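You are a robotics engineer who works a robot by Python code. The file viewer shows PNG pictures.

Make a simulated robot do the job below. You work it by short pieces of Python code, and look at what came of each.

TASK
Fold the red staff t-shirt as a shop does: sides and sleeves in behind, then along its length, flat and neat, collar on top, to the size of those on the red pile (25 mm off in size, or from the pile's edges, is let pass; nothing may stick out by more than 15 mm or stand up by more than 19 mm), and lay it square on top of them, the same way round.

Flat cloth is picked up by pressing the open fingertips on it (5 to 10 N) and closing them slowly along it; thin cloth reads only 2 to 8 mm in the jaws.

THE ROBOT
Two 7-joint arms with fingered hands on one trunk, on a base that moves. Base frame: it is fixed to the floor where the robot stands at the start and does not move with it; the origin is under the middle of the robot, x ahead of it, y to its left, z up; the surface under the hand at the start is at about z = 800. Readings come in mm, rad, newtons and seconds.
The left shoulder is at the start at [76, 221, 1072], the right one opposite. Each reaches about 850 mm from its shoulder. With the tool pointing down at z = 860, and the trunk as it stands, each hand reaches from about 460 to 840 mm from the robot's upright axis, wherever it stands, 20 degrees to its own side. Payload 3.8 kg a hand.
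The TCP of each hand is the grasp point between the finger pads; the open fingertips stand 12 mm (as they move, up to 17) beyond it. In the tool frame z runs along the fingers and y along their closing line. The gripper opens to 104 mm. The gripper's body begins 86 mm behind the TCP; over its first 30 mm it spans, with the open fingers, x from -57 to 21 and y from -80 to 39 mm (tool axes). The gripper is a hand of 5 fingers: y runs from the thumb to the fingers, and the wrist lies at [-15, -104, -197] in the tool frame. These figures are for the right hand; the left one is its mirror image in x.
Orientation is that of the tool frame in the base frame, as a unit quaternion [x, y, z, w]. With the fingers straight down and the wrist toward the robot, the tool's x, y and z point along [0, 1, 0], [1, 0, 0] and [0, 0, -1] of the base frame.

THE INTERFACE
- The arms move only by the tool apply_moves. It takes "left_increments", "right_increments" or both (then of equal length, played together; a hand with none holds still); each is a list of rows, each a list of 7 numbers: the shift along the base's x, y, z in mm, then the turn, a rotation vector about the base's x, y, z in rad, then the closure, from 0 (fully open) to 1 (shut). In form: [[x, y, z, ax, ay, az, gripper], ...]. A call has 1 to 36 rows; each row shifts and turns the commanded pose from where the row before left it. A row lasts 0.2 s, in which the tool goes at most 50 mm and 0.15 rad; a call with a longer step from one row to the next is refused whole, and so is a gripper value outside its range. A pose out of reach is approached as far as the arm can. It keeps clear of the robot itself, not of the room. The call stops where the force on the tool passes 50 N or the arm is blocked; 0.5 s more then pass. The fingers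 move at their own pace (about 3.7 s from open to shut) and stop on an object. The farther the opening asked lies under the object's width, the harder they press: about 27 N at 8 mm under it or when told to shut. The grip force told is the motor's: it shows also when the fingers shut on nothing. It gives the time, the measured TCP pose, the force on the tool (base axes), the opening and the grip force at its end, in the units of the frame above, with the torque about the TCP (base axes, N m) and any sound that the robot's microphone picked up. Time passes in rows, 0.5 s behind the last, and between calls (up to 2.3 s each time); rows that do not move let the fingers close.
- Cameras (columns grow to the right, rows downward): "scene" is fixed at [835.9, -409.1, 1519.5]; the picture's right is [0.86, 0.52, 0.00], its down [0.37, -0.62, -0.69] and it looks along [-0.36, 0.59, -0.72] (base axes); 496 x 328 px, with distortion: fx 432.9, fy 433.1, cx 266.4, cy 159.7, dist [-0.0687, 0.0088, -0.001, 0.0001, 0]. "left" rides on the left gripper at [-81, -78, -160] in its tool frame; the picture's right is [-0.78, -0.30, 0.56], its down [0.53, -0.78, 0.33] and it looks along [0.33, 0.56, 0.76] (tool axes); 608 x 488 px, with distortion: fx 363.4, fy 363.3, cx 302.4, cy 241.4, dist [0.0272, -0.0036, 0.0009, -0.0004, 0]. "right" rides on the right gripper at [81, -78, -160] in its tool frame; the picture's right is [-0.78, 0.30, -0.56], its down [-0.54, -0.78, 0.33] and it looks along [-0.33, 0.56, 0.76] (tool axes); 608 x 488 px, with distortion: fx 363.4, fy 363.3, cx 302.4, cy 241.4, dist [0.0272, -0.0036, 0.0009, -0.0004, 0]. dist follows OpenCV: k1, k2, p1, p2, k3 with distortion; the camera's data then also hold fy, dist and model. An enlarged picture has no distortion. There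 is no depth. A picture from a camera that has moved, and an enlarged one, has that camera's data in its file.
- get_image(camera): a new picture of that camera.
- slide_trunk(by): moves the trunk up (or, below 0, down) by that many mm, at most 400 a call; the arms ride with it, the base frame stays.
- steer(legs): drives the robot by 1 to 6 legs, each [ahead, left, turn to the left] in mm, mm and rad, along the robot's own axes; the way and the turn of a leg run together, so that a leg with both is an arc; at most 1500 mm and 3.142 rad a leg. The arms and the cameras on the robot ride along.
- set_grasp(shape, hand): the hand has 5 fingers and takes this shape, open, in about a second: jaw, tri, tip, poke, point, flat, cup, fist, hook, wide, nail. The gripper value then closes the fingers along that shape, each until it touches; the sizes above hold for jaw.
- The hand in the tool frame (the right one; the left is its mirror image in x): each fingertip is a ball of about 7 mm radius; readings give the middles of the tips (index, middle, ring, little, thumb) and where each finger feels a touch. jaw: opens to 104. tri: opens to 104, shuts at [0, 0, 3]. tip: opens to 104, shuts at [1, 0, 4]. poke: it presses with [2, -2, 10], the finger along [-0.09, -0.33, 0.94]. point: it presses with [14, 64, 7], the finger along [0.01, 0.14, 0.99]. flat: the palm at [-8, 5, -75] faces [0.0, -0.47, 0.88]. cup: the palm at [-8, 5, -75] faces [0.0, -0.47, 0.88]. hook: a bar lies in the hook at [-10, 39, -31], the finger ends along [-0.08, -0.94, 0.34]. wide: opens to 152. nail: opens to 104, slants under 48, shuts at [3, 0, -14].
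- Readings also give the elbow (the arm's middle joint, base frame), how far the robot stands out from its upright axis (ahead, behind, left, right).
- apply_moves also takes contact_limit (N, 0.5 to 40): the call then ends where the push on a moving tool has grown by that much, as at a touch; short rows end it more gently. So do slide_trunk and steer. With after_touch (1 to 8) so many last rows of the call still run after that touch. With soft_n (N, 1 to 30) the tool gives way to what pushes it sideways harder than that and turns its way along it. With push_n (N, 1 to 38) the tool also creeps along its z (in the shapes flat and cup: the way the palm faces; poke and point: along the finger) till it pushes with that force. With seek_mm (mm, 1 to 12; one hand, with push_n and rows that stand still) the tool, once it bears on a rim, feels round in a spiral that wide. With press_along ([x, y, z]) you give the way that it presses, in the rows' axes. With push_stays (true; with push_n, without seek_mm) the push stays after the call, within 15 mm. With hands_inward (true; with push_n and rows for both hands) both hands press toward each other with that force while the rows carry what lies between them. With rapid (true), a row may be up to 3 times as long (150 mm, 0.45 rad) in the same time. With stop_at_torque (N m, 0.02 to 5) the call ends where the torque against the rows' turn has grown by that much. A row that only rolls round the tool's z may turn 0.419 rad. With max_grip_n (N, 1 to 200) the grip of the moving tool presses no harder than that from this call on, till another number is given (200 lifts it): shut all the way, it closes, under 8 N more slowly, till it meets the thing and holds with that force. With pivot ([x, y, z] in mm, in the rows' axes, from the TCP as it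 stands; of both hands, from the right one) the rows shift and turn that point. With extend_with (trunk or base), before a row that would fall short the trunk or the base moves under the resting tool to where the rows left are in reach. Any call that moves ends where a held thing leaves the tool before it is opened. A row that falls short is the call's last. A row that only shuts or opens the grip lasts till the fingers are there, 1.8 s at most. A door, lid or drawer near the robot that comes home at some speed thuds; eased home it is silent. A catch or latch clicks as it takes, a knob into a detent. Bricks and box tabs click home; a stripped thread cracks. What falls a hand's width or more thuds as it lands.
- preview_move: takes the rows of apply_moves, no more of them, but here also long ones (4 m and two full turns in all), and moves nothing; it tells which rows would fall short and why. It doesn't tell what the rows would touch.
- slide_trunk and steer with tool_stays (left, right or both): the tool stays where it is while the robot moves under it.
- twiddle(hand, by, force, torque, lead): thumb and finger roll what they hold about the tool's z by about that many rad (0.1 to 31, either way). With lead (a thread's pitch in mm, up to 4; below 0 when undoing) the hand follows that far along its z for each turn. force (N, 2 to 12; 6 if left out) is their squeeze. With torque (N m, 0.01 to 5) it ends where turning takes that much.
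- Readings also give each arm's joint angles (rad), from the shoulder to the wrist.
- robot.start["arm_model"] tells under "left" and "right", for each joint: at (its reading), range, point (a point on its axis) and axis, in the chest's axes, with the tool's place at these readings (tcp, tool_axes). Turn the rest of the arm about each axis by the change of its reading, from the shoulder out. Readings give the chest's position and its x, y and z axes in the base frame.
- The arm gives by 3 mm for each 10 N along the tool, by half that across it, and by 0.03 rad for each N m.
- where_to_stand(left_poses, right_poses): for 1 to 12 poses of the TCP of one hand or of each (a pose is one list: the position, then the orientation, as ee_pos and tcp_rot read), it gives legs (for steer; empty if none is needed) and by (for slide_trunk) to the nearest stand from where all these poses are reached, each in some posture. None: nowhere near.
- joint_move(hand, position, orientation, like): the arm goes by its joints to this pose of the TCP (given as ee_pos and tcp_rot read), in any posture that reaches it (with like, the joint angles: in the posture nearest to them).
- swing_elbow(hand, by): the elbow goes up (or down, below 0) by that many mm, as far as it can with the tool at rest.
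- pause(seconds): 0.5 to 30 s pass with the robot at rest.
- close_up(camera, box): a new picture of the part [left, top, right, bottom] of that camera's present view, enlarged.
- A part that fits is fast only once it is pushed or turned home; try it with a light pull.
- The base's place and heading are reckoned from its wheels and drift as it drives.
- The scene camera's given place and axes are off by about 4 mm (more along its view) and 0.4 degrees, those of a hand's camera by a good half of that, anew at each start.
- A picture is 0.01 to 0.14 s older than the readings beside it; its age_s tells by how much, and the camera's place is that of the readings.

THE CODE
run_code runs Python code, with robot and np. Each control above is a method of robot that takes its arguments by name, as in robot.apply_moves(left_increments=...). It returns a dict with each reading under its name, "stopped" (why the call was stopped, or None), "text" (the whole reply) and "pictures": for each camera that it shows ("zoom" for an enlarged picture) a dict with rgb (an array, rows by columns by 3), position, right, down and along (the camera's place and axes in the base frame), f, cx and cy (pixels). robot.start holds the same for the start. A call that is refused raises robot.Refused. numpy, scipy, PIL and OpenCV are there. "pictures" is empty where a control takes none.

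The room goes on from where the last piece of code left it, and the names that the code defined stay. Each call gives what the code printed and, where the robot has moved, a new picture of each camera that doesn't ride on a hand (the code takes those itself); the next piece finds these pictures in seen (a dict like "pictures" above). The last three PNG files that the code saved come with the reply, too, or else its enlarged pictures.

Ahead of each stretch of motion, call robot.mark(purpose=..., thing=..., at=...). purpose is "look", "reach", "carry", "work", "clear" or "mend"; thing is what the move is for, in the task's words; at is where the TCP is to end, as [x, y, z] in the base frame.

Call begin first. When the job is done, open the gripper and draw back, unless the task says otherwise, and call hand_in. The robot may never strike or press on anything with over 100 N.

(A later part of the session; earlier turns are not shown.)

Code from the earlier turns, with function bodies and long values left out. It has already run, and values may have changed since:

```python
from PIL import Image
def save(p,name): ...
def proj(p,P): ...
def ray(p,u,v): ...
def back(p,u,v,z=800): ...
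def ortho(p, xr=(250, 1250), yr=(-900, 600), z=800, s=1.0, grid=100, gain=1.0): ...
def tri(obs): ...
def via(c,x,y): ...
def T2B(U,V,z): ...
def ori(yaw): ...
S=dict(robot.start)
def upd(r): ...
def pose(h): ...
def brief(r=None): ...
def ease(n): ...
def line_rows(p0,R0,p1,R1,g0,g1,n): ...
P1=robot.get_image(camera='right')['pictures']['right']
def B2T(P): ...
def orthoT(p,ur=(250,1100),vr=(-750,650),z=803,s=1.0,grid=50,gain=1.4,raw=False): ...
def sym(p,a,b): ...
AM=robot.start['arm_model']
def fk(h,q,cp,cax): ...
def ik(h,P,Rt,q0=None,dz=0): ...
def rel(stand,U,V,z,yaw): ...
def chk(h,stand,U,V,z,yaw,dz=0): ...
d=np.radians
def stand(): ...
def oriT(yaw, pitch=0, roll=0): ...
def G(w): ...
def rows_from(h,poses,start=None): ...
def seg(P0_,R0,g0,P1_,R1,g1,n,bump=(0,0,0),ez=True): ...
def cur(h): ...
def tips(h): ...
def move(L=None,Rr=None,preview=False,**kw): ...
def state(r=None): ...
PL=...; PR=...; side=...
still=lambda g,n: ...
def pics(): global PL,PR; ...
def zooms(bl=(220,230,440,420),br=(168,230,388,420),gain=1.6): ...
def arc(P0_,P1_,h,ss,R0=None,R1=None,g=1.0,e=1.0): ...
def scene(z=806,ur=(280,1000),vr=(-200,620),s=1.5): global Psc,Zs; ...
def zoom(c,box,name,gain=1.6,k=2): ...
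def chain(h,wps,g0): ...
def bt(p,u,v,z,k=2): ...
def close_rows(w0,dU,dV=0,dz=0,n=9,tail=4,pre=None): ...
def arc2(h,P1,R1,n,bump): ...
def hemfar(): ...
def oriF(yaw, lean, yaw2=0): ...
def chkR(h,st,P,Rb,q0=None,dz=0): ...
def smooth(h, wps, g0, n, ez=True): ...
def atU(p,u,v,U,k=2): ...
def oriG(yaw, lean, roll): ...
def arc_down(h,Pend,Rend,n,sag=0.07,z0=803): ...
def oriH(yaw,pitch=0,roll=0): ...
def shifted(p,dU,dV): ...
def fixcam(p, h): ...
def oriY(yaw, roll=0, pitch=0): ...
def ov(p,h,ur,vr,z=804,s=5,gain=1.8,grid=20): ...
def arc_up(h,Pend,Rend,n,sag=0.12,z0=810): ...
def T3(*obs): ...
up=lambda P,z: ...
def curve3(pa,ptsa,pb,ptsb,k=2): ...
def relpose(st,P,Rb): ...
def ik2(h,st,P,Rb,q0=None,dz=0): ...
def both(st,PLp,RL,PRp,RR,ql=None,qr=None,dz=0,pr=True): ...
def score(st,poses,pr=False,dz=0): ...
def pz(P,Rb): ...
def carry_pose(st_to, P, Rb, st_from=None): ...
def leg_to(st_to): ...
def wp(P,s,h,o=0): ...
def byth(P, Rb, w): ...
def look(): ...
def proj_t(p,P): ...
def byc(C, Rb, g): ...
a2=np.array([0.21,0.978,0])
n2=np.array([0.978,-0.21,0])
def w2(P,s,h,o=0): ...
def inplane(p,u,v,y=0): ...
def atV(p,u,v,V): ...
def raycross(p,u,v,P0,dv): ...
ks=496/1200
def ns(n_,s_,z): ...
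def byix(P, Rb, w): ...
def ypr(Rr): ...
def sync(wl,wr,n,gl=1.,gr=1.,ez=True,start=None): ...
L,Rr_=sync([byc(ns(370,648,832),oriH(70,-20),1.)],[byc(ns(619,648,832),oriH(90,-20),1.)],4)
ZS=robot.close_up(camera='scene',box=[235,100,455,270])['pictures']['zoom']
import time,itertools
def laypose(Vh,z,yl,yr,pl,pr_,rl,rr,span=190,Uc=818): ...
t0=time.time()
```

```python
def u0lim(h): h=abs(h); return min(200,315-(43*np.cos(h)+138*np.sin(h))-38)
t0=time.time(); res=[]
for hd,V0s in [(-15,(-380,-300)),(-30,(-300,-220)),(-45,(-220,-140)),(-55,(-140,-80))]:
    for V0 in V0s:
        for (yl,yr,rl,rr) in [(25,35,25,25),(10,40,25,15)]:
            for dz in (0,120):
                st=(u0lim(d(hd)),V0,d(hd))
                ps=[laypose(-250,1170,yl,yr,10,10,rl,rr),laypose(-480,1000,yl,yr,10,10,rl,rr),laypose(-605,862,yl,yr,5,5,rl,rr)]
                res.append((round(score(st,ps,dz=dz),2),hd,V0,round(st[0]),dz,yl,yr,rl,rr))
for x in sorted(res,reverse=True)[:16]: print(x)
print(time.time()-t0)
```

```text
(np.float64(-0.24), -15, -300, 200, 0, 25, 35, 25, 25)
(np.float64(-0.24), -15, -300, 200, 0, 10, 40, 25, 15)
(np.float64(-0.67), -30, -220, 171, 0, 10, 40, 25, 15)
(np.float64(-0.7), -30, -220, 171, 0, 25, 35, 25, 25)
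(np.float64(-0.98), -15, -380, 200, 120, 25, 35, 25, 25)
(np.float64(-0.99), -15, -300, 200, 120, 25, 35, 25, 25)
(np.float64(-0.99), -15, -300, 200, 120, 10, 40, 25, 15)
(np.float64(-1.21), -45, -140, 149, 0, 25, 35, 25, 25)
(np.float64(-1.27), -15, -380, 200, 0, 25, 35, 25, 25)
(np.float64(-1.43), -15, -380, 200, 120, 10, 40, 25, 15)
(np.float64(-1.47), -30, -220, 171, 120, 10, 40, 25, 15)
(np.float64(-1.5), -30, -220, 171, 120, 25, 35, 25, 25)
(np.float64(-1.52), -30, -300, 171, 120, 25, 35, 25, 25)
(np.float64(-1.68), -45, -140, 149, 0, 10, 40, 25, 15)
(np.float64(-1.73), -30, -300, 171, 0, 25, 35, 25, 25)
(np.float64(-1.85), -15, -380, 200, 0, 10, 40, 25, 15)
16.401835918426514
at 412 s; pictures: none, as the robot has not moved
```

```python
t0=time.time()
for nm,Vh,z,p_ in [('hang',-250,1170,20),('mid',-480,1000,10),('end',-605,862,5)]:
  for (yl,yr,rl,rr) in [(10,35,25,15),(0,25,20,0)]:
    for hd in (-10,-25,-40,-55):
        row=[]
        for dV in (100,180,260,340,420):
            st=(u0lim(d(hd)),Vh+dV,d(hd))
            row.append(round(score(st,[laypose(Vh,z,yl,yr,p_,p_,rl,rr)],dz=(100 if nm=='hang' else 0)),1))
        print(nm,(yl,yr,rl,rr),hd,[float(x) for x in row])
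print(time.time()-t0)
ps=[laypose(-250,1170,10,35,20,20,25,15),laypose(-480,1000,10,35,10,10,25,15),laypose(-605,862,10,35,5,5,25,15)]
w=robot.where_to_stand(left_poses=[pz(p[0],p[1]) for p in ps],right_poses=[pz(p[2],p[3]) for p in ps]); print(w['text'])
```

```text
hang (10, 35, 25, 15) -10 [0.2, 0.2, 0.2, -1.2, -3.4]
hang (10, 35, 25, 15) -25 [0.3, 0.3, 0.3, 0.4, -1.3]
hang (10, 35, 25, 15) -40 [-0.8, 0.1, 0.3, 0.5, 0.3]
hang (10, 35, 25, 15) -55 [-4.0, -2.3, -1.0, -0.2, 0.0]
hang (0, 25, 20, 0) -10 [0.0, 0.0, -0.6, -2.1, -4.0]
hang (0, 25, 20, 0) -25 [-0.2, 0.0, 0.0, -0.5, -2.2]
hang (0, 25, 20, 0) -40 [-3.5, -1.7, -0.3, 0.0, -0.8]
hang (0, 25, 20, 0) -55 [-6.5, -4.9, -3.6, -2.7, -2.2]
mid (10, 35, 25, 15) -10 [0.3, 0.2, 0.2, -1.7, -4.0]
mid (10, 35, 25, 15) -25 [0.3, 0.3, 0.4, 0.2, -1.8]
mid (10, 35, 25, 15) -40 [-0.6, 0.2, 0.3, 0.4, -0.2]
mid (10, 35, 25, 15) -55 [-4.0, -2.4, -1.1, -0.4, -0.3]
mid (0, 25, 20, 0) -10 [-0.0, -0.0, -0.8, -2.4, -4.4]
mid (0, 25, 20, 0) -25 [-0.0, -0.0, -0.0, -0.8, -2.5]
mid (0, 25, 20, 0) -40 [-3.1, -1.4, -0.1, -0.0, -1.1]
mid (0, 25, 20, 0) -55 [-6.4, -4.8, -3.5, -2.7, -2.3]
end (10, 35, 25, 15) -10 [0.3, 0.3, 0.0, -2.0, -4.4]
end (10, 35, 25, 15) -25 [0.3, 0.3, 0.3, -0.0, -2.2]
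end (10, 35, 25, 15) -40 [-0.5, 0.2, 0.3, 0.3, -0.5]
end (10, 35, 25, 15) -55 [-4.0, -2.4, -1.2, -0.5, -0.4]
end (0, 25, 20, 0) -10 [-0.1, -0.1, -1.0, -2.7, -4.9]
end (0, 25, 20, 0) -25 [-0.1, -0.1, -0.1, -1.0, -2.9]
end (0, 25, 20, 0) -40 [-2.9, -1.2, -0.1, -0.1, -1.4]
end (0, 25, 20, 0) -55 [-6.3, -4.7, -3.5, -2.6, -2.4]
42.387290954589844
legs: None
by: None
at 412 s; pictures: scene
```

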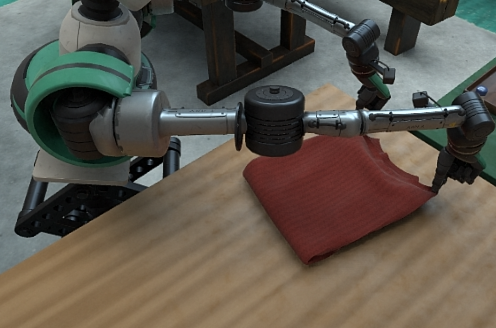

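```python
t0=time.time()
for nm,Vh,z,p_ in [('hang',-250,1190,20),('hang',-250,1190,5),('drag',-350,1090,15)]:
  for (yl,yr,rl,rr) in [(10,35,25,15),(15,40,30,25)]:
    for hd in (-12,-25):
        row=[]
        for dV in (-80,-20,40,120,200,280):
            st=(u0lim(d(hd)),Vh+dV,d(hd))
            row.append(round(score(st,[laypose(Vh,z,yl,yr,p_,p_,rl,rr)],dz=0),1))
        print(nm,p_,(yl,yr,rl,rr),hd,[float(x) for x in row])
print(time.time()-t0)
pick=(ns(395,350,818),oriH(73,35),ns(585,350,818),oriH(98,35))
for hd in (30,42,55):
    print(hd,[float(round(score((u0lim(d(hd)),V0,d(hd)),[pick]),1)) for V0 in (-80,-140,-200,-260,-320)], round(u0lim(d(hd))))
```

```text
hang 20 (10, 35, 25, 15) -12 [-0.7, 0.1, 0.1, 0.1, 0.2, -0.8]
hang 20 (10, 35, 25, 15) -25 [-3.0, -1.3, 0.1, 0.2, 0.3, 0.3]
hang 20 (15, 40, 30, 25) -12 [0.1, 0.2, 0.2, 0.2, 0.2, -0.4]
hang 20 (15, 40, 30, 25) -25 [-1.4, 0.1, 0.3, 0.3, 0.3, 0.3]
hang 5 (10, 35, 25, 15) -12 [-0.4, 0.1, 0.2, 0.2, -0.8, -2.3]
hang 5 (10, 35, 25, 15) -25 [-2.7, -1.2, 0.1, 0.3, 0.3, -1.1]
hang 5 (15, 40, 30, 25) -12 [0.2, 0.2, 0.3, 0.3, -0.3, -1.9]
hang 5 (15, 40, 30, 25) -25 [-1.2, 0.1, 0.3, 0.3, 0.3, -0.6]
drag 15 (10, 35, 25, 15) -12 [-0.1, 0.2, 0.2, 0.2, 0.2, -0.1]
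drag 15 (10, 35, 25, 15) -25 [-2.6, -0.8, 0.1, 0.3, 0.3, 0.3]
drag 15 (15, 40, 30, 25) -12 [0.2, 0.3, 0.3, 0.3, 0.3, 0.2]
drag 15 (15, 40, 30, 25) -25 [-1.1, 0.1, 0.3, 0.3, 0.3, 0.3]
24.216380834579468
30 [-0.2, 0.1, 0.2, 0.3, 0.1] 171
42 [-0.3, 0.1, 0.4, 0.4, 0.4] 153
55 [-0.2, 0.1, 0.4, 0.4, 0.4] 139
at 412 s; pictures: none, as the robot has not moved
```

```python
stA=(145.,-200.,d(45))
RLp,RRp=oriH(73,33),oriH(98,33)
preL,preR=ns(395,325,895),ns(585,325,895)
cl=carry_pose(stA,preL,RLp); cr=carry_pose(stA,preR,RRp); print(np.round(cl[0]),ypr(cl[1]),np.round(cr[0]),ypr(cr[1]))
(Pl,Rl),(Pr,Rr2)=cur('left'),cur('right')
def relrows(P,Rb):
    return [(w2(P,s_,h_),Rb,G(w)) for s_,h_,w in [(1,0,14),(4,1,20),(8,3,26),(11,8,26)]]
L=relrows(Pl,Rl); Rr_=relrows(Pr,Rr2)
L2,R2=sync([(w2(Pl,12,32),oriH(71,-14),G(34)),(cl[0],cl[1],G(44))],[(w2(Pr,8,32),oriH(91,-14),G(34)),(cr[0],cr[1],G(44))],14,G(26),G(26),start=((L[-1][0],Rl),(Rr_[-1][0],Rr2)))
def coarse(rows,g0,step=0.035):
    # keep changes of the opening at 3 mm or more
    out=[];g=g0
    for i,(P,Rb,gg) in enumerate(rows):
        if abs(gg-g)>=step and (abs(rows[-1][2]-gg)>=step or abs(rows[-1][2]-gg)<1e-6): g=gg
        out.append((P,Rb,g))
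    return out
L+=coarse(L2,G(26)); Rr_+=coarse(R2,G(26))
print([round((1-x[2])*104) for x in L])
print(move(L,Rr_,preview=True))
print(score(stand(),[(L[i][0],L[i][1],Rr_[i][0],Rr_[i][1]) for i in (6,10,13,17)],pr=True)); print(leg_to(stA))
```

```text
[356. 538. 895.] [ 83.7 -33.   -0. ] [546. 533. 895.] [108.7 -33.    0. ]
[14, 20, 26, 26, 26, 33, 33, 33, 33, 37, 37, 37, 37, 37, 37, 37, 37, 44]
right hand would fall short: row 2, 3, 4 (row 2: the arm is stretched; short by 4.0 mm and 0.0 rad; another posture of the arm reaches the last pose; with extend_with the robot looks for a place from which the rows are in reach)
left fingertips at the last pose, as now bent (base frame): [[505.0, 412.0, 896.0], [480.0, 379.0, 943.0], [461.0, 381.0, 948.0], [449.0, 382.0, 952.0], [497.0, 402.0, 889.0]]
right fingertips at the last pose, as now bent (base frame): [[679.0, 353.0, 896.0], [691.0, 312.0, 943.0], [707.0, 307.0, 947.0], [719.0, 303.0, 950.0], [680.0, 341.0, 889.0]]
  L e0 m0.47j6 ch409 el[ 368.  244. 1056.] q[ 1.7  0.2 -1.4  1.2  1.  -1.5  1.3] | R e0 m0.60j4 ch443 el[ 353. -314. 1044.] q[ 1.6  0.4 -1.   0.6  1.3 -1.3 -0.5] | gap 105
  L e0 m0.38j6 ch405 el[ 364.  279. 1067.] q[ 1.8  0.3 -1.6  1.6  0.8 -1.6  1.6] | R e0 m0.87j6 ch470 el[ 308. -386. 1000.] q[ 1.4  0.7 -0.9  1.2  1.4 -1.1 -0.4] | gap 114
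  L e0 m0.25j6 ch370 el[ 356.  304. 1094.] q[ 1.9  0.4 -1.8  1.9  0.7 -1.8  1.9] | R e0 m1.04j4 ch475 el[ 275. -413.  973.] q[ 1.3  0.8 -0.9  1.5  1.5 -0.9 -0.4] | gap 112
  L e0 m0.11j6 ch307 el[ 347.  309. 1142.] q[ 2.1  0.4 -2.   2.1  0.7 -1.9  2.2] | R e0 m0.81j4 ch456 el[ 256. -420.  954.] q[ 1.1  0.8 -0.9  1.7  1.6 -0.6 -0.4] | gap 100
0.10555085502730062
[-186.78515074612625, -171.46568439018196, -0.18628912644956508]
at 412 s; pictures: scene
```

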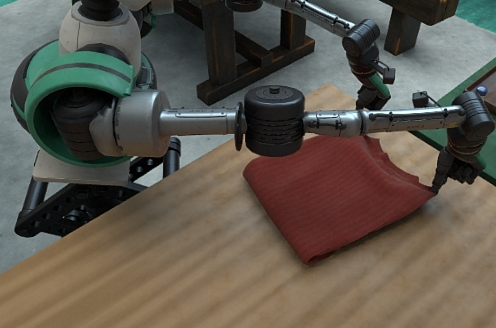

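```python
def relrows(P,yaw):
    return [(w2(P,s_,h_),oriH(yaw,p_),G(w)) for s_,h_,w,p_ in [(1,0,14,-18),(4,1,20,-16),(7,3,26,-14),(10,8,26,-12)]]
L=relrows(Pl,70); Rr_=relrows(Pr,90)
L2,R2=sync([(w2(Pl,11,34),oriH(71,-6),G(34)),(cl[0],cl[1],G(44))],[(w2(Pr,9,34),oriH(91,-6),G(34)),(cr[0],cr[1],G(44))],14,G(26),G(26),start=(L[-1][:2],Rr_[-1][:2]))
L+=coarse(L2,G(26)); Rr_+=coarse(R2,G(26))
pv=move(L,Rr_,preview=True); print(pv)
if pv.startswith('every'):
    robot.mark(purpose='clear',thing='hem of the red staff t-shirt',at=[float(v) for v in T2B(*cr[0])])
    r=move(L,Rr_)
    pics(); Image.open('h.png').point(lambda v:min(255,int(v*1.7))).save('h.png')
    ZS=robot.close_up(camera='scene',box=[235,100,455,270])['pictures']['zoom']
    Image.fromarray(np.clip(ZS['rgb']*1.5,0,255).astype(np.uint8)).resize((1200,int(1200*ZS['rgb'].shape[0]/ZS['rgb'].shape[1])),Image.LANCZOS).save('zs.png')
```

```text
every row is in reach
t 416.4 stopped: None
  left [355.8 537.2 895.5] ypr [ 83.4 -33.1   0.3] F [0.8, 0.2, 0.7] w 42.8 gf 0.1
  right [546.5 532.7 894.8] ypr [ 1.086e+02 -3.280e+01 -1.000e-01] F [0.2, 1.2, 0.0] w 42.1 gf 0.1
at 416 s; pictures: scene, h.png, zs.png
```

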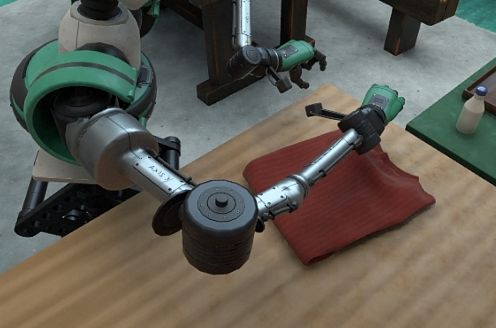

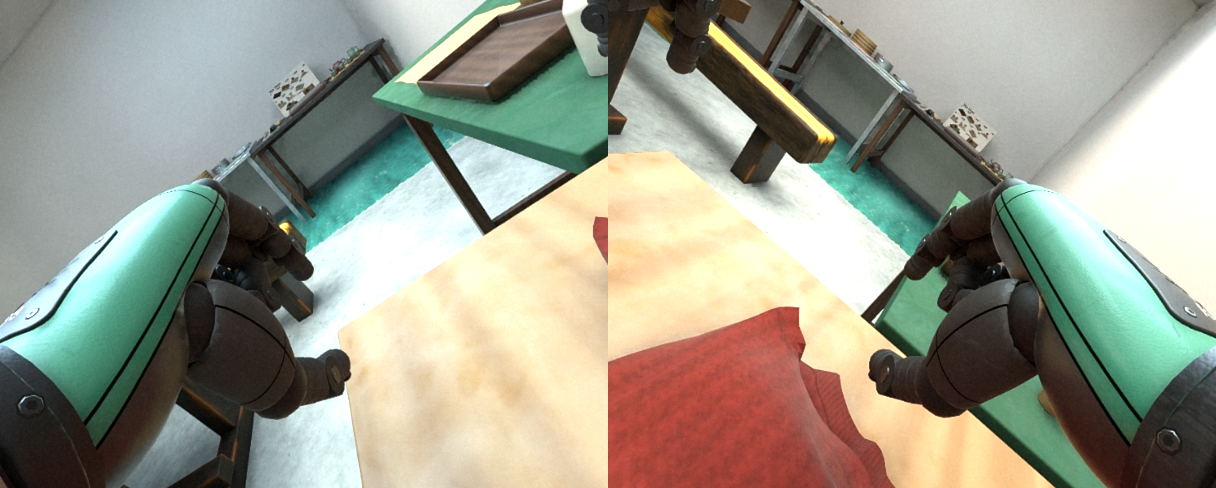

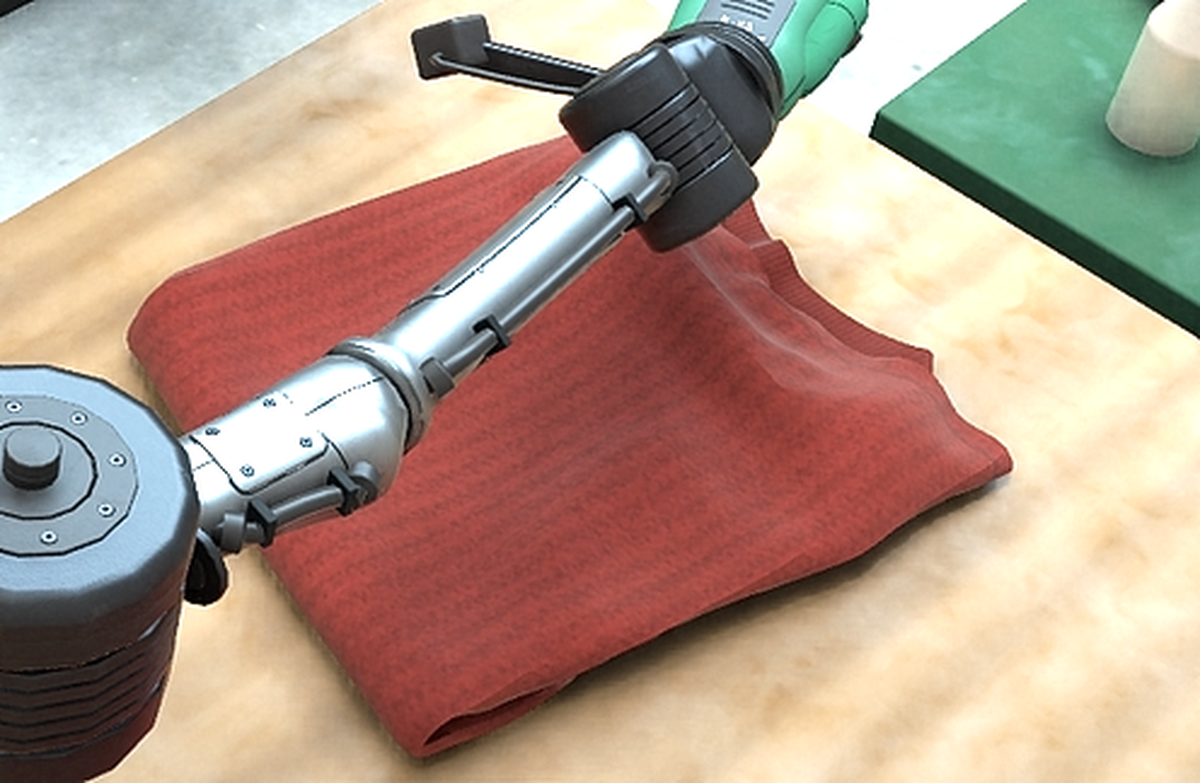

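```python
robot.mark(purpose='reach',thing='fold edge of the red staff t-shirt',at=[float(v) for v in T2B(*ns(490,352,818))])
r=upd(robot.steer(legs=[leg_to(stA)])); state(r); print(stand(),np.degrees(stand()[2]),r.get('cut short'))
pics(); Image.open('h.png').point(lambda v:min(255,int(v*1.7))).save('h.png')
ZS=robot.close_up(camera='scene',box=[235,100,455,270])['pictures']['zoom']
Image.fromarray(np.clip(ZS['rgb']*1.5,0,255).astype(np.uint8)).resize((1200,int(1200*ZS['rgb'].shape[0]/ZS['rgb'].shape[1])),Image.LANCZOS).save('zs.png')
side(np.array(ov(PL,'left',(380,780),(160,600),z=818,s=1.8)),np.array(ov(PR,'right',(380,780),(160,600),z=818,s=1.8))).save('o.png')
```

```text
t 418.8 stopped: None
  left [453.7 234.8 895.3] ypr [ 73.1 -33.    0.5] F [0.4, 0.0, 0.7] w 43.0 gf 0.1
  right [639.8 195.6 895. ] ypr [ 98.3 -32.8  -0.1] F [0.1, 0.9, 0.3] w 42.3 gf 0.2
(np.float64(148.15773237263298), np.float64(-198.89622001988693), np.float64(0.7936872898470133)) 45.474931961410334 None
at 419 s; pictures: scene, h.png, zs.png, o.png
```

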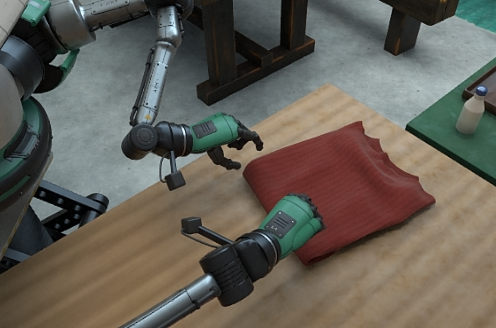

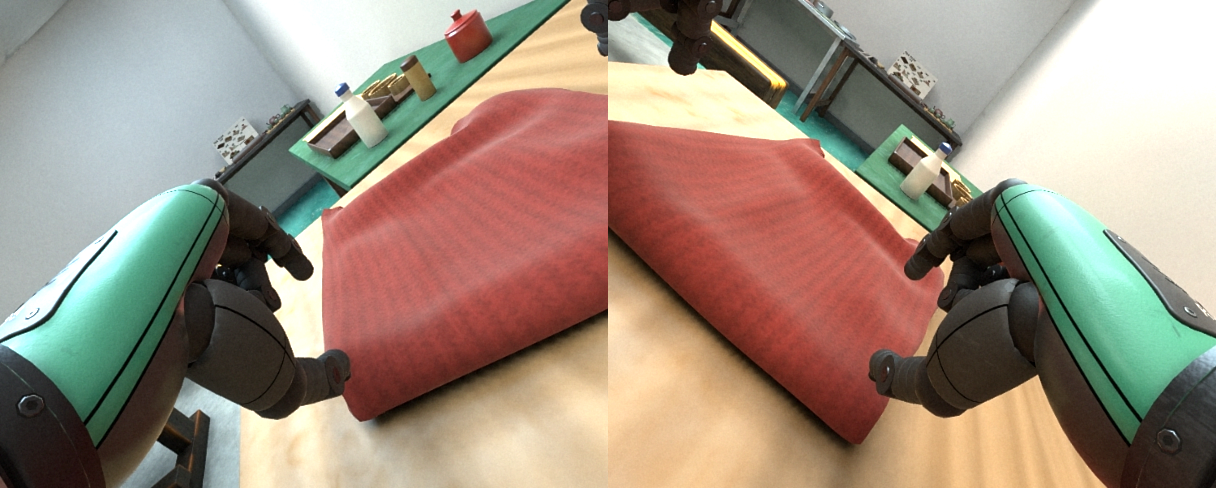

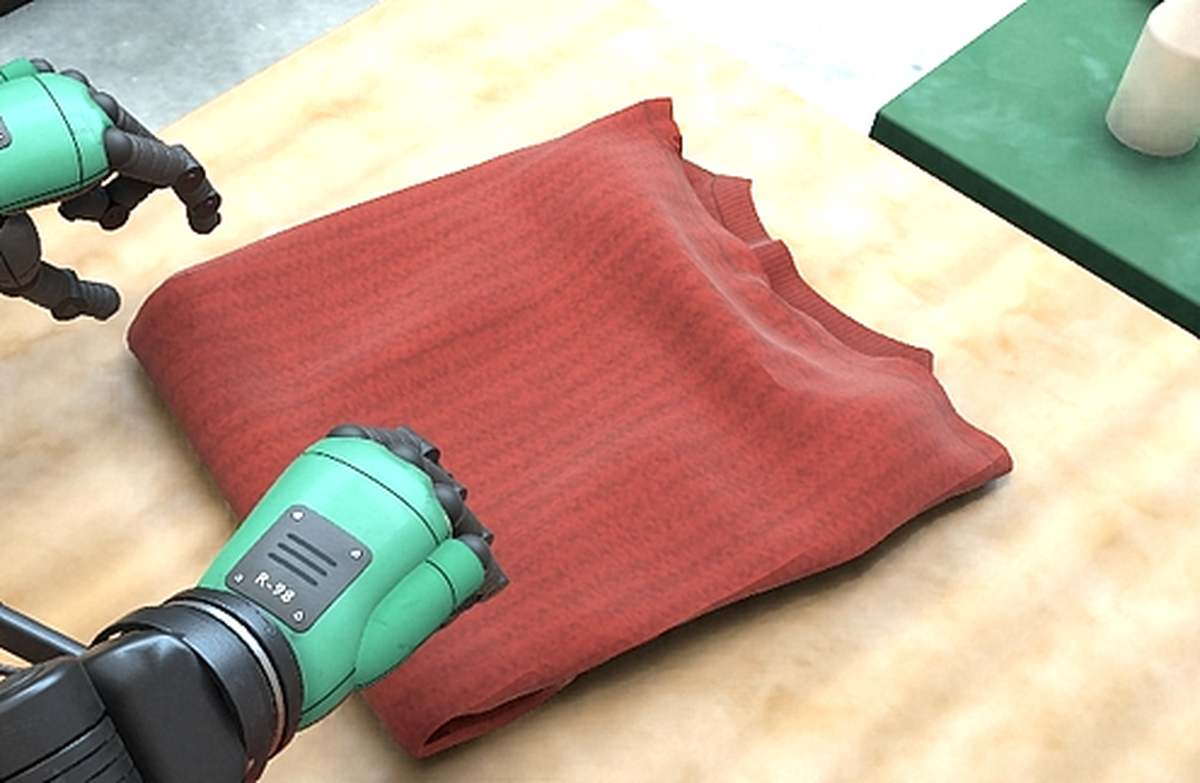

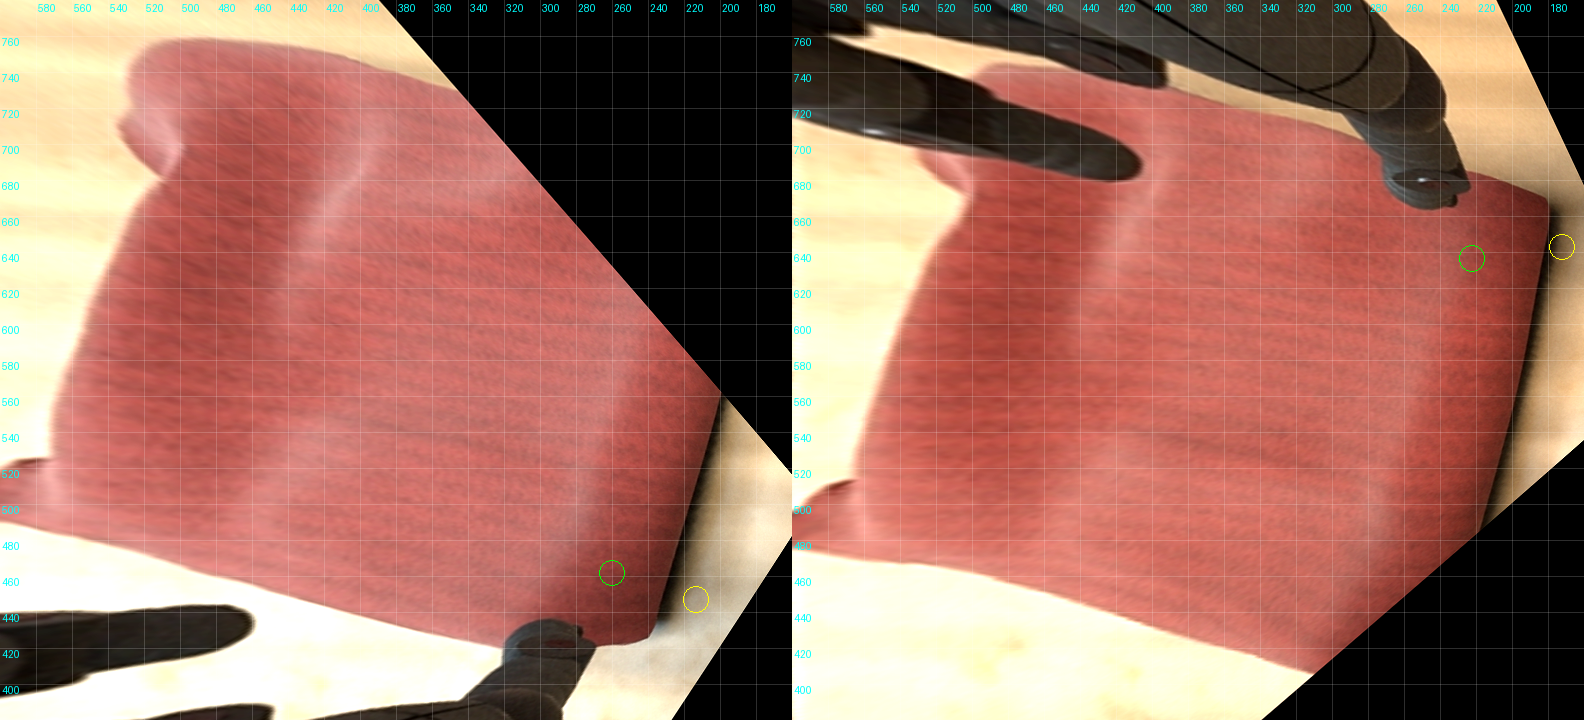

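```python
for h,p in(('left',PL),('right',PR)):
    pf=fixcam(p,h); print(h,np.round(B2T(p['position'])@n2),np.round(B2T(p['position'])@a2),p['position'][2])
pts={'left':[(360,421),(378,415),(450,386),(520,354),(600,314)],'right':[(856-608,444),(800-608,404),(740-608,355),(680-608,302),(615-608,244)]}
for h,p in(('left',PL),('right',PR)):
    print(h,[(round(q@n2),round(q@a2)) for q in [bt(fixcam(p,h),u,v,803,1) for u,v in pts[h]]])
# odometry offset from the left fingertips in the scene picture
for t,(u,v) in zip(tips('left')[[0,4]],[(205,218),(104,301)]):
    print(np.round(t-bt(ZS,u*ks,v*ks,t[2],1),1))
```

```text
left 463.0 166.0 986.1
right 562.0 154.0 986.9
left [(358, 339), (372, 336), (422, 329), (464, 326), (508, 325)]
right [(620, 331), (577, 325), (531, 323), (483, 323), (431, 323)]
[16.4 -2.4  0. ]
[15.2 -0.6 -0. ]
at 419 s; pictures: none, as the robot has not moved
```

```python
RL1,RR1=oriH(73,25),oriH(97,25)
TL,TR=ns(391,323,807),ns(587,316,807)
wl=[byth(w2(TL,-18,25),oriH(73,31),43),byth(w2(TL,-9,3),oriH(73,29),36),byth(TL,RL1,36)]
wr=[byth(w2(TR,-18,25),oriH(97,31),43),byth(w2(TR,-9,3),oriH(97,29),36),byth(TR,RR1,36)]
L,Rr_=sync(wl,wr,10,G(43),G(43))
L=[(p,q,G(43) if i<4 else G(36)) for i,(p,q,g) in enumerate(L)]; Rr_=[(p,q,G(43) if i<4 else G(36)) for i,(p,q,g) in enumerate(Rr_)]
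pv=move(L,Rr_,preview=True); print(pv)
def nsz(t): return (round(float(t@n2),1),round(float(t@a2),1),round(float(t[2]),1))
if pv.startswith('every'):
    r=move(L,Rr_)
    for h in('left','right'): print(h,[nsz(t) for t in tips(h)[[0,4]]])
    pics(); zooms(bl=(200,200,460,420),br=(148,200,408,420),gain=1.7)
    ZS=robot.close_up(camera='scene',box=[215,130,365,290])['pictures']['zoom']
    Image.fromarray(np.clip(ZS['rgb']*1.5,0,255).astype(np.uint8)).resize((1200,int(1200*ZS['rgb'].shape[0]/ZS['rgb'].shape[1])),Image.LANCZOS).save('zs.png')
```

```text
every row is in reach
t 421.3 stopped: None
  left [456.2 255.9 820. ] ypr [ 73.1 -24.9  -0.2] F [0.2, -0.3, 0.6] w 28.6 gf 2.8
  right [637.9 208.5 820. ] ypr [ 97.1 -25.1  -0.3] F [0.1, 1.3, 0.4] w 35.3 gf 0.1
left [(395.0, 363.2, 824.5), (392.6, 332.2, 811.2)]
right [(572.2, 361.1, 827.5), (587.6, 316.9, 806.3)]
at 421 s; pictures: scene, h.png, z.png, zs.png
```

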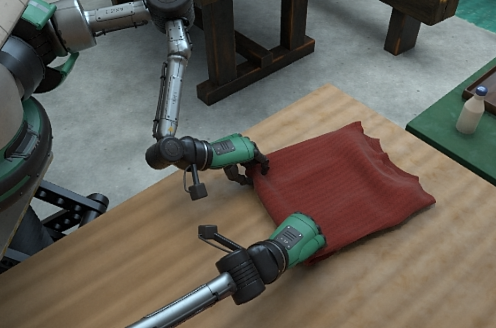

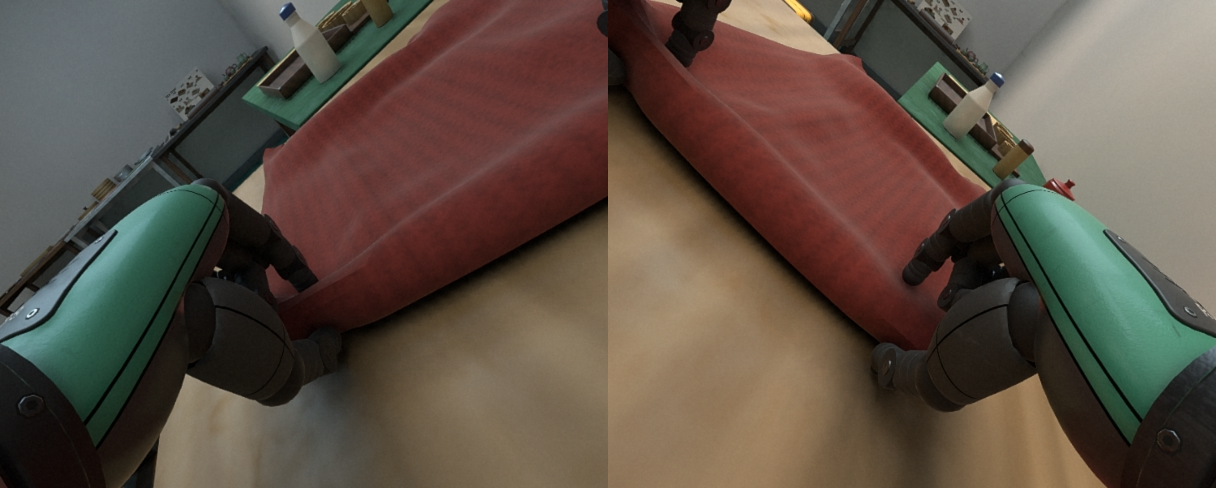

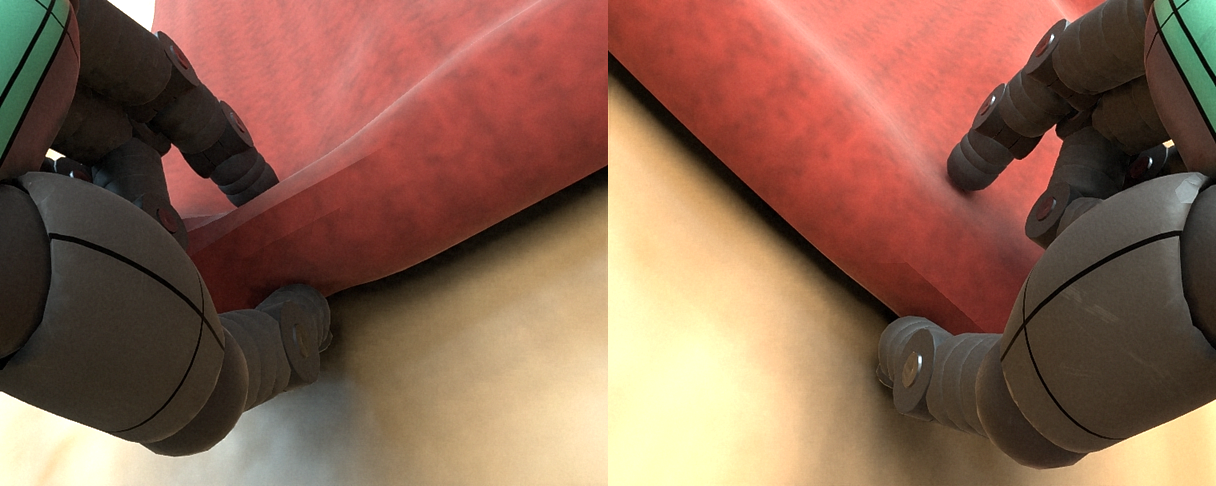

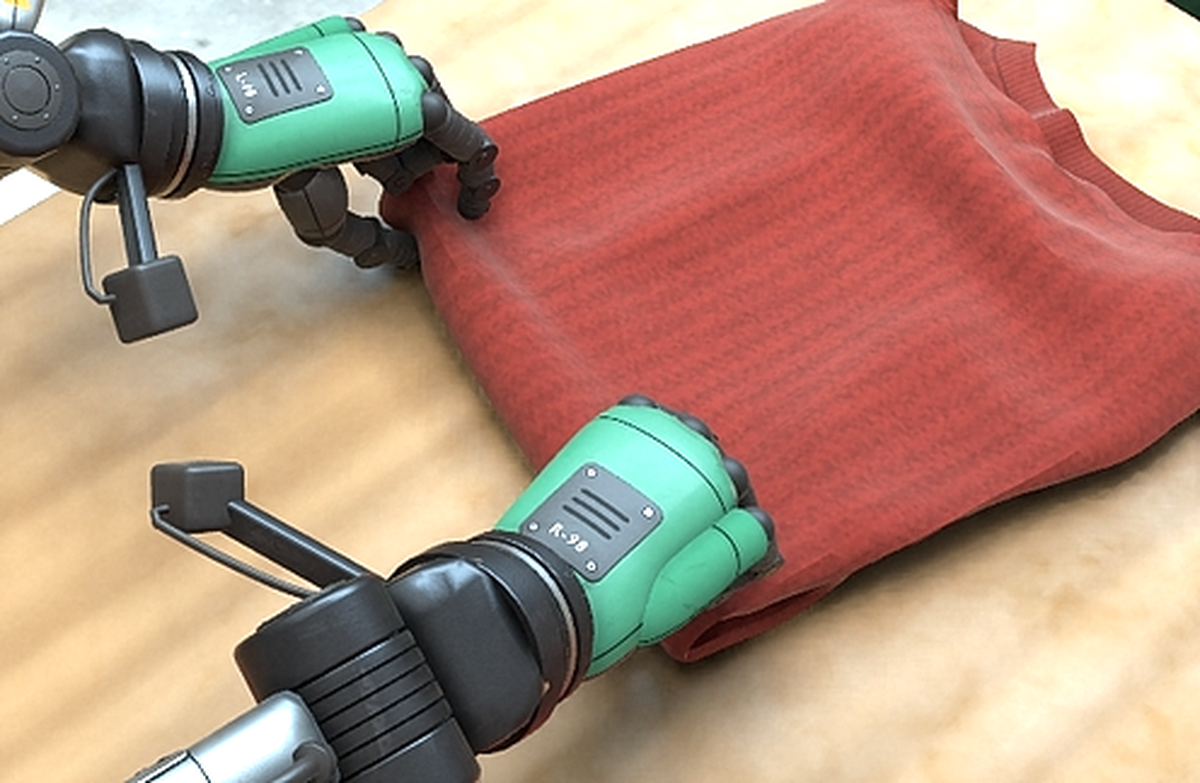

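```python
RL2,RR2=oriH(73,33),oriH(97,33)
CL1,CR1=ns(394,349,817),ns(580,345,815.5)
L=chain('left',[(*byc(CL1,RL2,0)[:2],0,5)],0); Rr_=chain('right',[(*byc(CR1,RR2,0)[:2],0,5)],0)
L+=[L[-1]]*4; Rr_+=[Rr_[-1]]*4
L=[(p,q,G(w)) for (p,q,g),w in zip(L,[30,24,18,12,6,0,0,0,0])]; Rr_=[(p,q,G(w)) for (p,q,g),w in zip(Rr_,[31,26,21,16,11,6,0,0,0])]
r=move(L,Rr_,max_grip_n=12)
for h in('left','right'): print(h,[nsz(t) for t in tips(h)[[0,4]]])
pics(); zooms(bl=(200,200,460,420),br=(148,200,408,420),gain=1.7)
ZS=robot.close_up(camera='scene',box=[215,130,365,290])['pictures']['zoom']
Image.fromarray(np.clip(ZS['rgb']*1.5,0,255).astype(np.uint8)).resize((1200,int(1200*ZS['rgb'].shape[0]/ZS['rgb'].shape[1])),Image.LANCZOS).save('zs.png')
```

```text
t 424.2 stopped: None
  left [458.1 256.4 820.2] ypr [ 72.9 -32.7   0.1] F [0.4, -0.5, 1.7] w 11.5 gf 12.6
  right [639.5 213.9 818.5] ypr [ 97.1 -32.8   0.2] F [-0.2, 0.9, 0.9] w 12.8 gf 11.9
left [(395.7, 357.8, 823.9), (394.6, 340.8, 815.1)]
right [(576.5, 351.8, 820.6), (581.9, 336.2, 812.0)]
at 424 s; pictures: scene, h.png, z.png, zs.png
```

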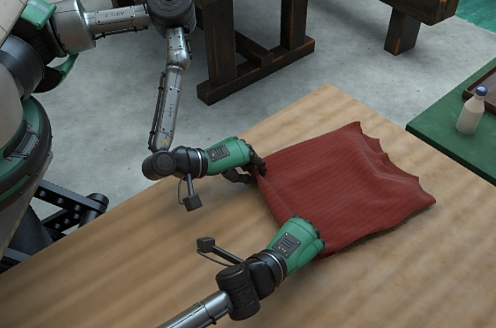

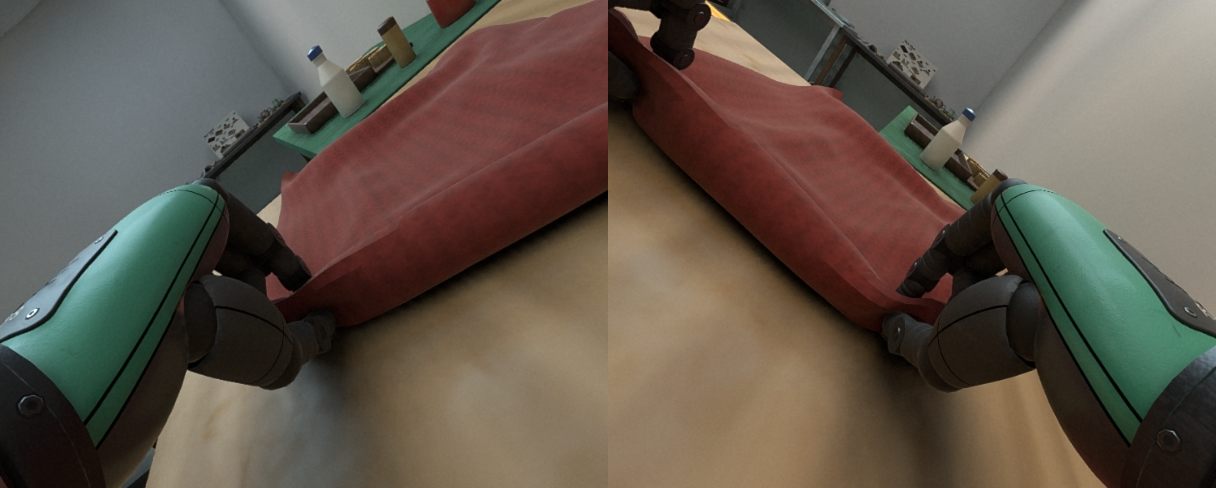

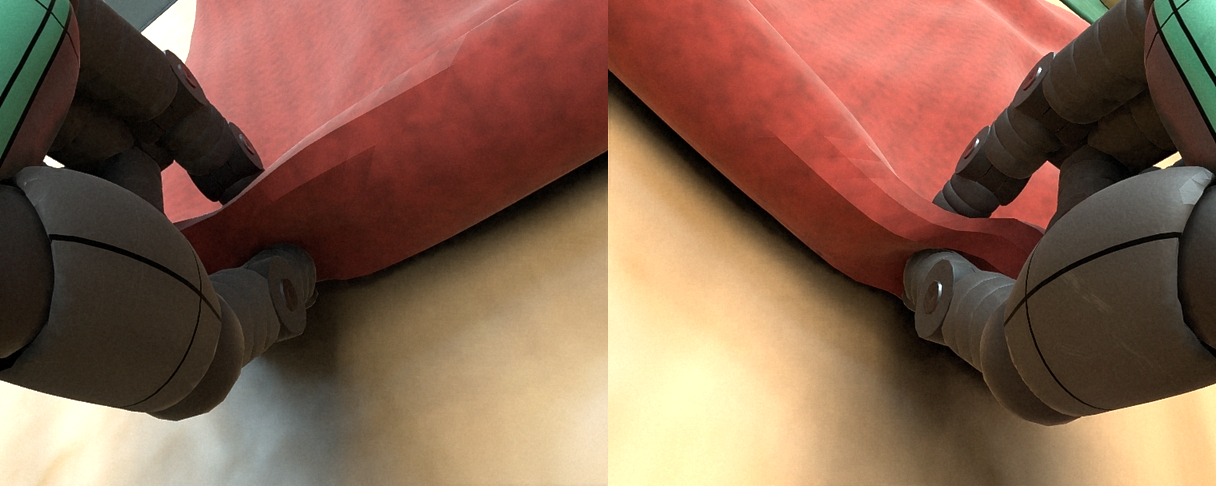

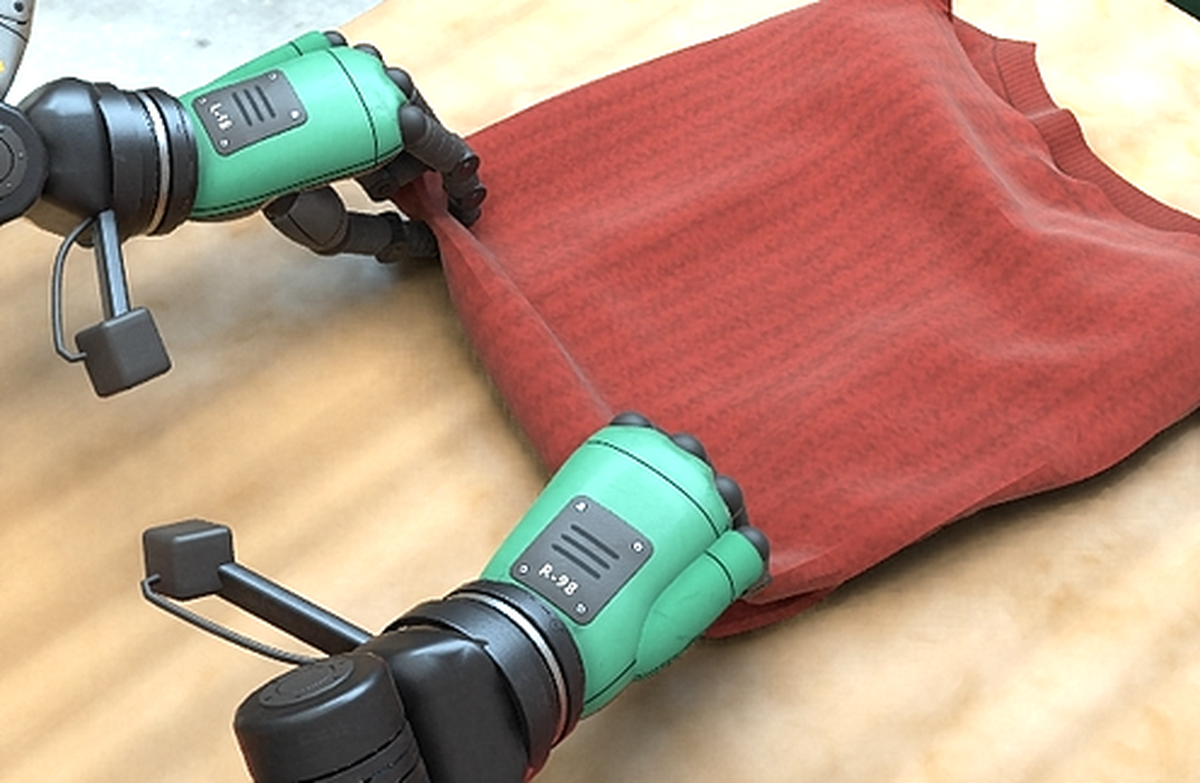

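```python
def pair(C,phi,span,yl,yr,pl,pr_,rl=0,rr=0,g=1.0):
    # C: middle between the pinches, phi: the way the index side faces (deg)
    lv=np.array([-np.sin(d(phi)),np.cos(d(phi)),0])
    return byc(np.array(C)+lv*span/2,oriH(phi+yl,pl,rl),g),byc(np.array(C)-lv*span/2,oriH(phi+yr,pr_,rr),g)
CL=tips('left')[[0,4]].mean(0); CR=tips('right')[[0,4]].mean(0); C0=(CL+CR)/2; D=CL-CR
span=np.linalg.norm(D); phi0=np.degrees(np.arctan2(D[1],D[0]))-90; print(C0,span,phi0)
span+=1
W=[pair(w2(C0,0,45),phi0,span,-3,21,32,32),pair(w2(C0,18,170),phi0,span,-2,23,27,27,3,2),pair(w2(C0,45,385),phi0,span,2,27,20,20,8,5)]
L,Rr_=sync([w[0] for w in W],[w[1] for w in W],24)
print(move(L,Rr_,preview=True)); print([round(x[0][2]) for x in L])
print(score(stand(),[(L[i][0],L[i][1],Rr_[i][0],Rr_[i][1]) for i in (8,14,23)],pr=True))
```

```text
[548.9433399  236.58617862 817.88796112] 184.09733091076546 76.22934961270096
every row is in reach
[829, 839, 852, 865, 881, 897, 915, 933, 952, 972, 992, 1012, 1032, 1052, 1072, 1091, 1109, 1127, 1144, 1159, 1173, 1186, 1197, 1206]
  L e0 m0.21j6 ch265 el[234. 180. 828.] q[ 0.7 -0.1 -0.6  2.1 -0.8 -1.8  0.6] | R e0 m0.91j4 ch467 el[ 293. -393.  975.] q[ 1.3  0.7 -0.9  1.6  1.5 -0.8 -0.3] | gap 91
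  L e0 m0.03j6 ch294 el[306. 125. 917.] q[ 1.1 -0.3 -0.4  1.9 -0.9 -2.   0.3] | R e0 m0.88j6 ch459 el[ 338. -349. 1043.] q[ 1.6  0.5 -0.8  1.3  1.6 -1.1 -0.3] | gap 88
  L e24 m0.03j2 ch324 el[ 345.  109. 1036.] q[ 1.6 -0.4 -0.2  1.5 -0.9 -2.   0.2] | R e0 m0.57j4 ch404 el[ 350. -259. 1170.] q[ 2.1  0.2 -0.9  0.6  1.7 -1.4 -0.5] | gap 93
-1.162659306121785
at 424 s; pictures: scene
```

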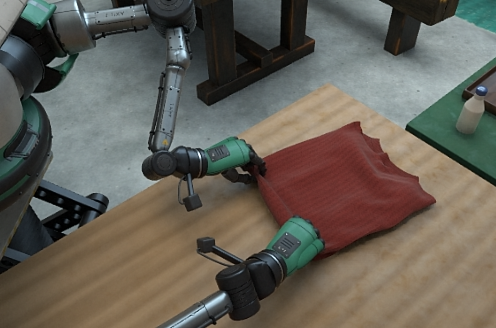

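```python
print(S['left_joint angles'],S['right_joint angles'],AM['left']['range'])
stB1=(178.,-150.,d(-22))
HB=pair((818,-200,1203),-90,span,15,40,18,18,28,22)
hl=carry_pose(stB1,*HB[0][:2]); hr=carry_pose(stB1,*HB[1][:2]); Ch=(hl[0]+hr[0])/2; phih=-90+np.degrees(stand()[2]-stB1[2]); print(Ch,phih)
Ct=w2(C0,45,385)
def turnW(f):
    return pair(Ct+(np.r_[Ch[:2],1203]-Ct)*f,phi0+(phih-phi0)*f,span,2+13*f,27+13*f,20-2*f,20-2*f,8+20*f,5+17*f)
Wt=[turnW(f) for f in np.linspace(0,1,11)[1:]]
Lp=L[1::2]+[w[0] for w in Wt]; Rp_=Rr_[1::2]+[w[1] for w in Wt]
t=robot.preview_move(left_increments=rows_from('left',Lp),right_increments=rows_from('right',Rp_))['text']; print(t)
ql,qr=np.array(S['left_joint angles']),np.array(S['right_joint angles'])
for i in (3,7,11,13,15,17,19,21):
    A,B,dd=both(stand(),Lp[i][0],Lp[i][1],Rp_[i][0],Rp_[i][1],ql,qr); ql,qr=A['q'],B['q']
```

```text
[1.922, 0.38, -2.122, 2.025, 0.469, -1.84, 2.258] [1.471, 0.853, -1.543, 1.58, 2.164, -0.202, -0.857] [[-1.15192, 2.96706], [-0.40143, 2.56563], [-2.56563, 2.56563], [0.03491, 2.51327], [-2.86234, 2.86234], [-2.00713, 2.00713], [-3.00197, 3.00197]]
[ 438.78594557  372.13168608 1205.58230596] -22.52506803858965
every row is in reach
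left fingertips at the last pose, as now bent (base frame): [[599.0, 290.0, 1206.0], [562.0, 283.0, 1258.0], [561.0, 297.0, 1270.0], [561.0, 306.0, 1279.0], [582.0, 297.0, 1201.0]]
right fingertips at the last pose, as now bent (base frame): [[479.0, 153.0, 1206.0], [452.0, 122.0, 1253.0], [450.0, 103.0, 1253.0], [448.0, 91.0, 1252.0], [462.0, 153.0, 1202.0]]
  L e0 m0.16j6 ch339 el[ 335.  336. 1147.] q[ 2.1  0.5 -1.9  2.1  0.7 -1.8  2. ] | R e0 m0.88j4 ch470 el[ 285. -407.  982.] q[ 1.3  0.8 -1.   1.6  1.5 -0.7 -0.3] | gap 91
  L e0 m0.18j6 ch363 el[ 299.  329. 1229.] q[ 2.4  0.5 -1.8  1.8  1.1 -1.8  1.7] | R e0 m0.84j6 ch456 el[ 344. -341. 1058.] q[ 1.7  0.5 -0.8  1.3  1.6 -1.2 -0.3] | gap 87
  L e0 m0.13j6 ch360 el[ 283.  293. 1267.] q[ 2.6  0.3 -1.7  1.4  1.2 -1.9  1.4] | R e0 m0.57j4 ch404 el[ 350. -259. 1170.] q[ 2.1  0.2 -0.9  0.6  1.7 -1.4 -0.5] | gap 84
  L e0 m0.24j6 ch403 el[ 296.  348. 1219.] q[ 2.4  0.5 -1.5  1.5  1.  -1.8  1. ] | R e0 m0.70j6 ch436 el[ 348. -308. 1138.] q[ 2.   0.4 -0.9  1.2  1.5 -1.3  0.1] | gap 89
  L e0 m0.38j6 ch440 el[ 306.  375. 1170.] q[ 2.2  0.6 -1.2  1.5  0.9 -1.6  0.6] | R e0 m0.66j6 ch428 el[ 345. -316. 1140.] q[ 2.   0.4 -1.   1.4  1.2 -1.3  0.6] | gap 95
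  L e0 m0.52j6 ch466 el[ 310.  385. 1137.] q[ 2.   0.7 -1.   1.5  1.  -1.5  0.2] | R e0 m0.54j6 ch376 el[ 342. -297. 1169.] q[ 2.1  0.4 -1.1  1.6  1.1 -1.5  1.1] | gap 103
  L e0 m0.65j6 ch474 el[ 313.  387. 1121.] q[ 1.9  0.7 -0.9  1.4  1.1 -1.4 -0.1] | R e0 m0.40j6 ch324 el[ 329. -246. 1219.] q[ 2.3  0.2 -1.3  1.5  1.1 -1.6  1.5] | gap 104
  L e0 m0.71j6 ch473 el[ 314.  386. 1118.] q[ 1.9  0.7 -0.8  1.2  1.3 -1.3 -0.5] | R e0 m0.28j6 ch279 el[ 297. -161. 1255.] q[ 2.5 -0.1 -1.5  1.3  1.2 -1.7  1.8] | gap 89
at 424 s; pictures: scene
```

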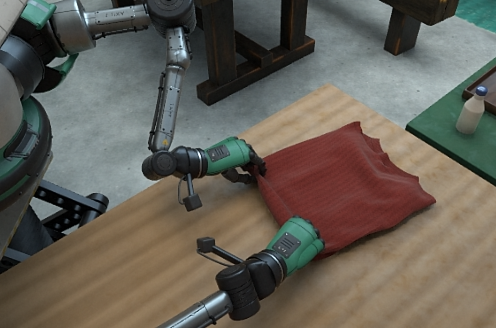

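```python
robot.mark(purpose='carry',thing='folded red staff t-shirt',at=[float(v) for v in T2B(818,-600,850)])
r=move(L[:11],Rr_[:11])
def sz(box,fn='zs.png',g=1.5):
    global ZS
    ZS=robot.close_up(camera='scene',box=list(box))['pictures']['zoom']
    Image.fromarray(np.clip(ZS['rgb']*g,0,255).astype(np.uint8)).resize((1200,int(1200*ZS['rgb'].shape[0]/ZS['rgb'].shape[1])),Image.LANCZOS).save(fn)
pics(); Image.open('h.png').point(lambda v:min(255,int(v*1.7))).save('h.png'); sz((225,70,455,260))
```

```text
t 426.9 stopped: None
  left [462.7 275.9 991.5] ypr [ 74. -27.   3.] F [0.6, -0.1, -0.2] w 11.2 gf 12.1
  right [643.3 231.2 991.5] ypr [ 98.9 -26.9   2.2] F [0.0, 1.5, -0.8] w 11.3 gf 12.1
at 427 s; pictures: scene, h.png, zs.png
```

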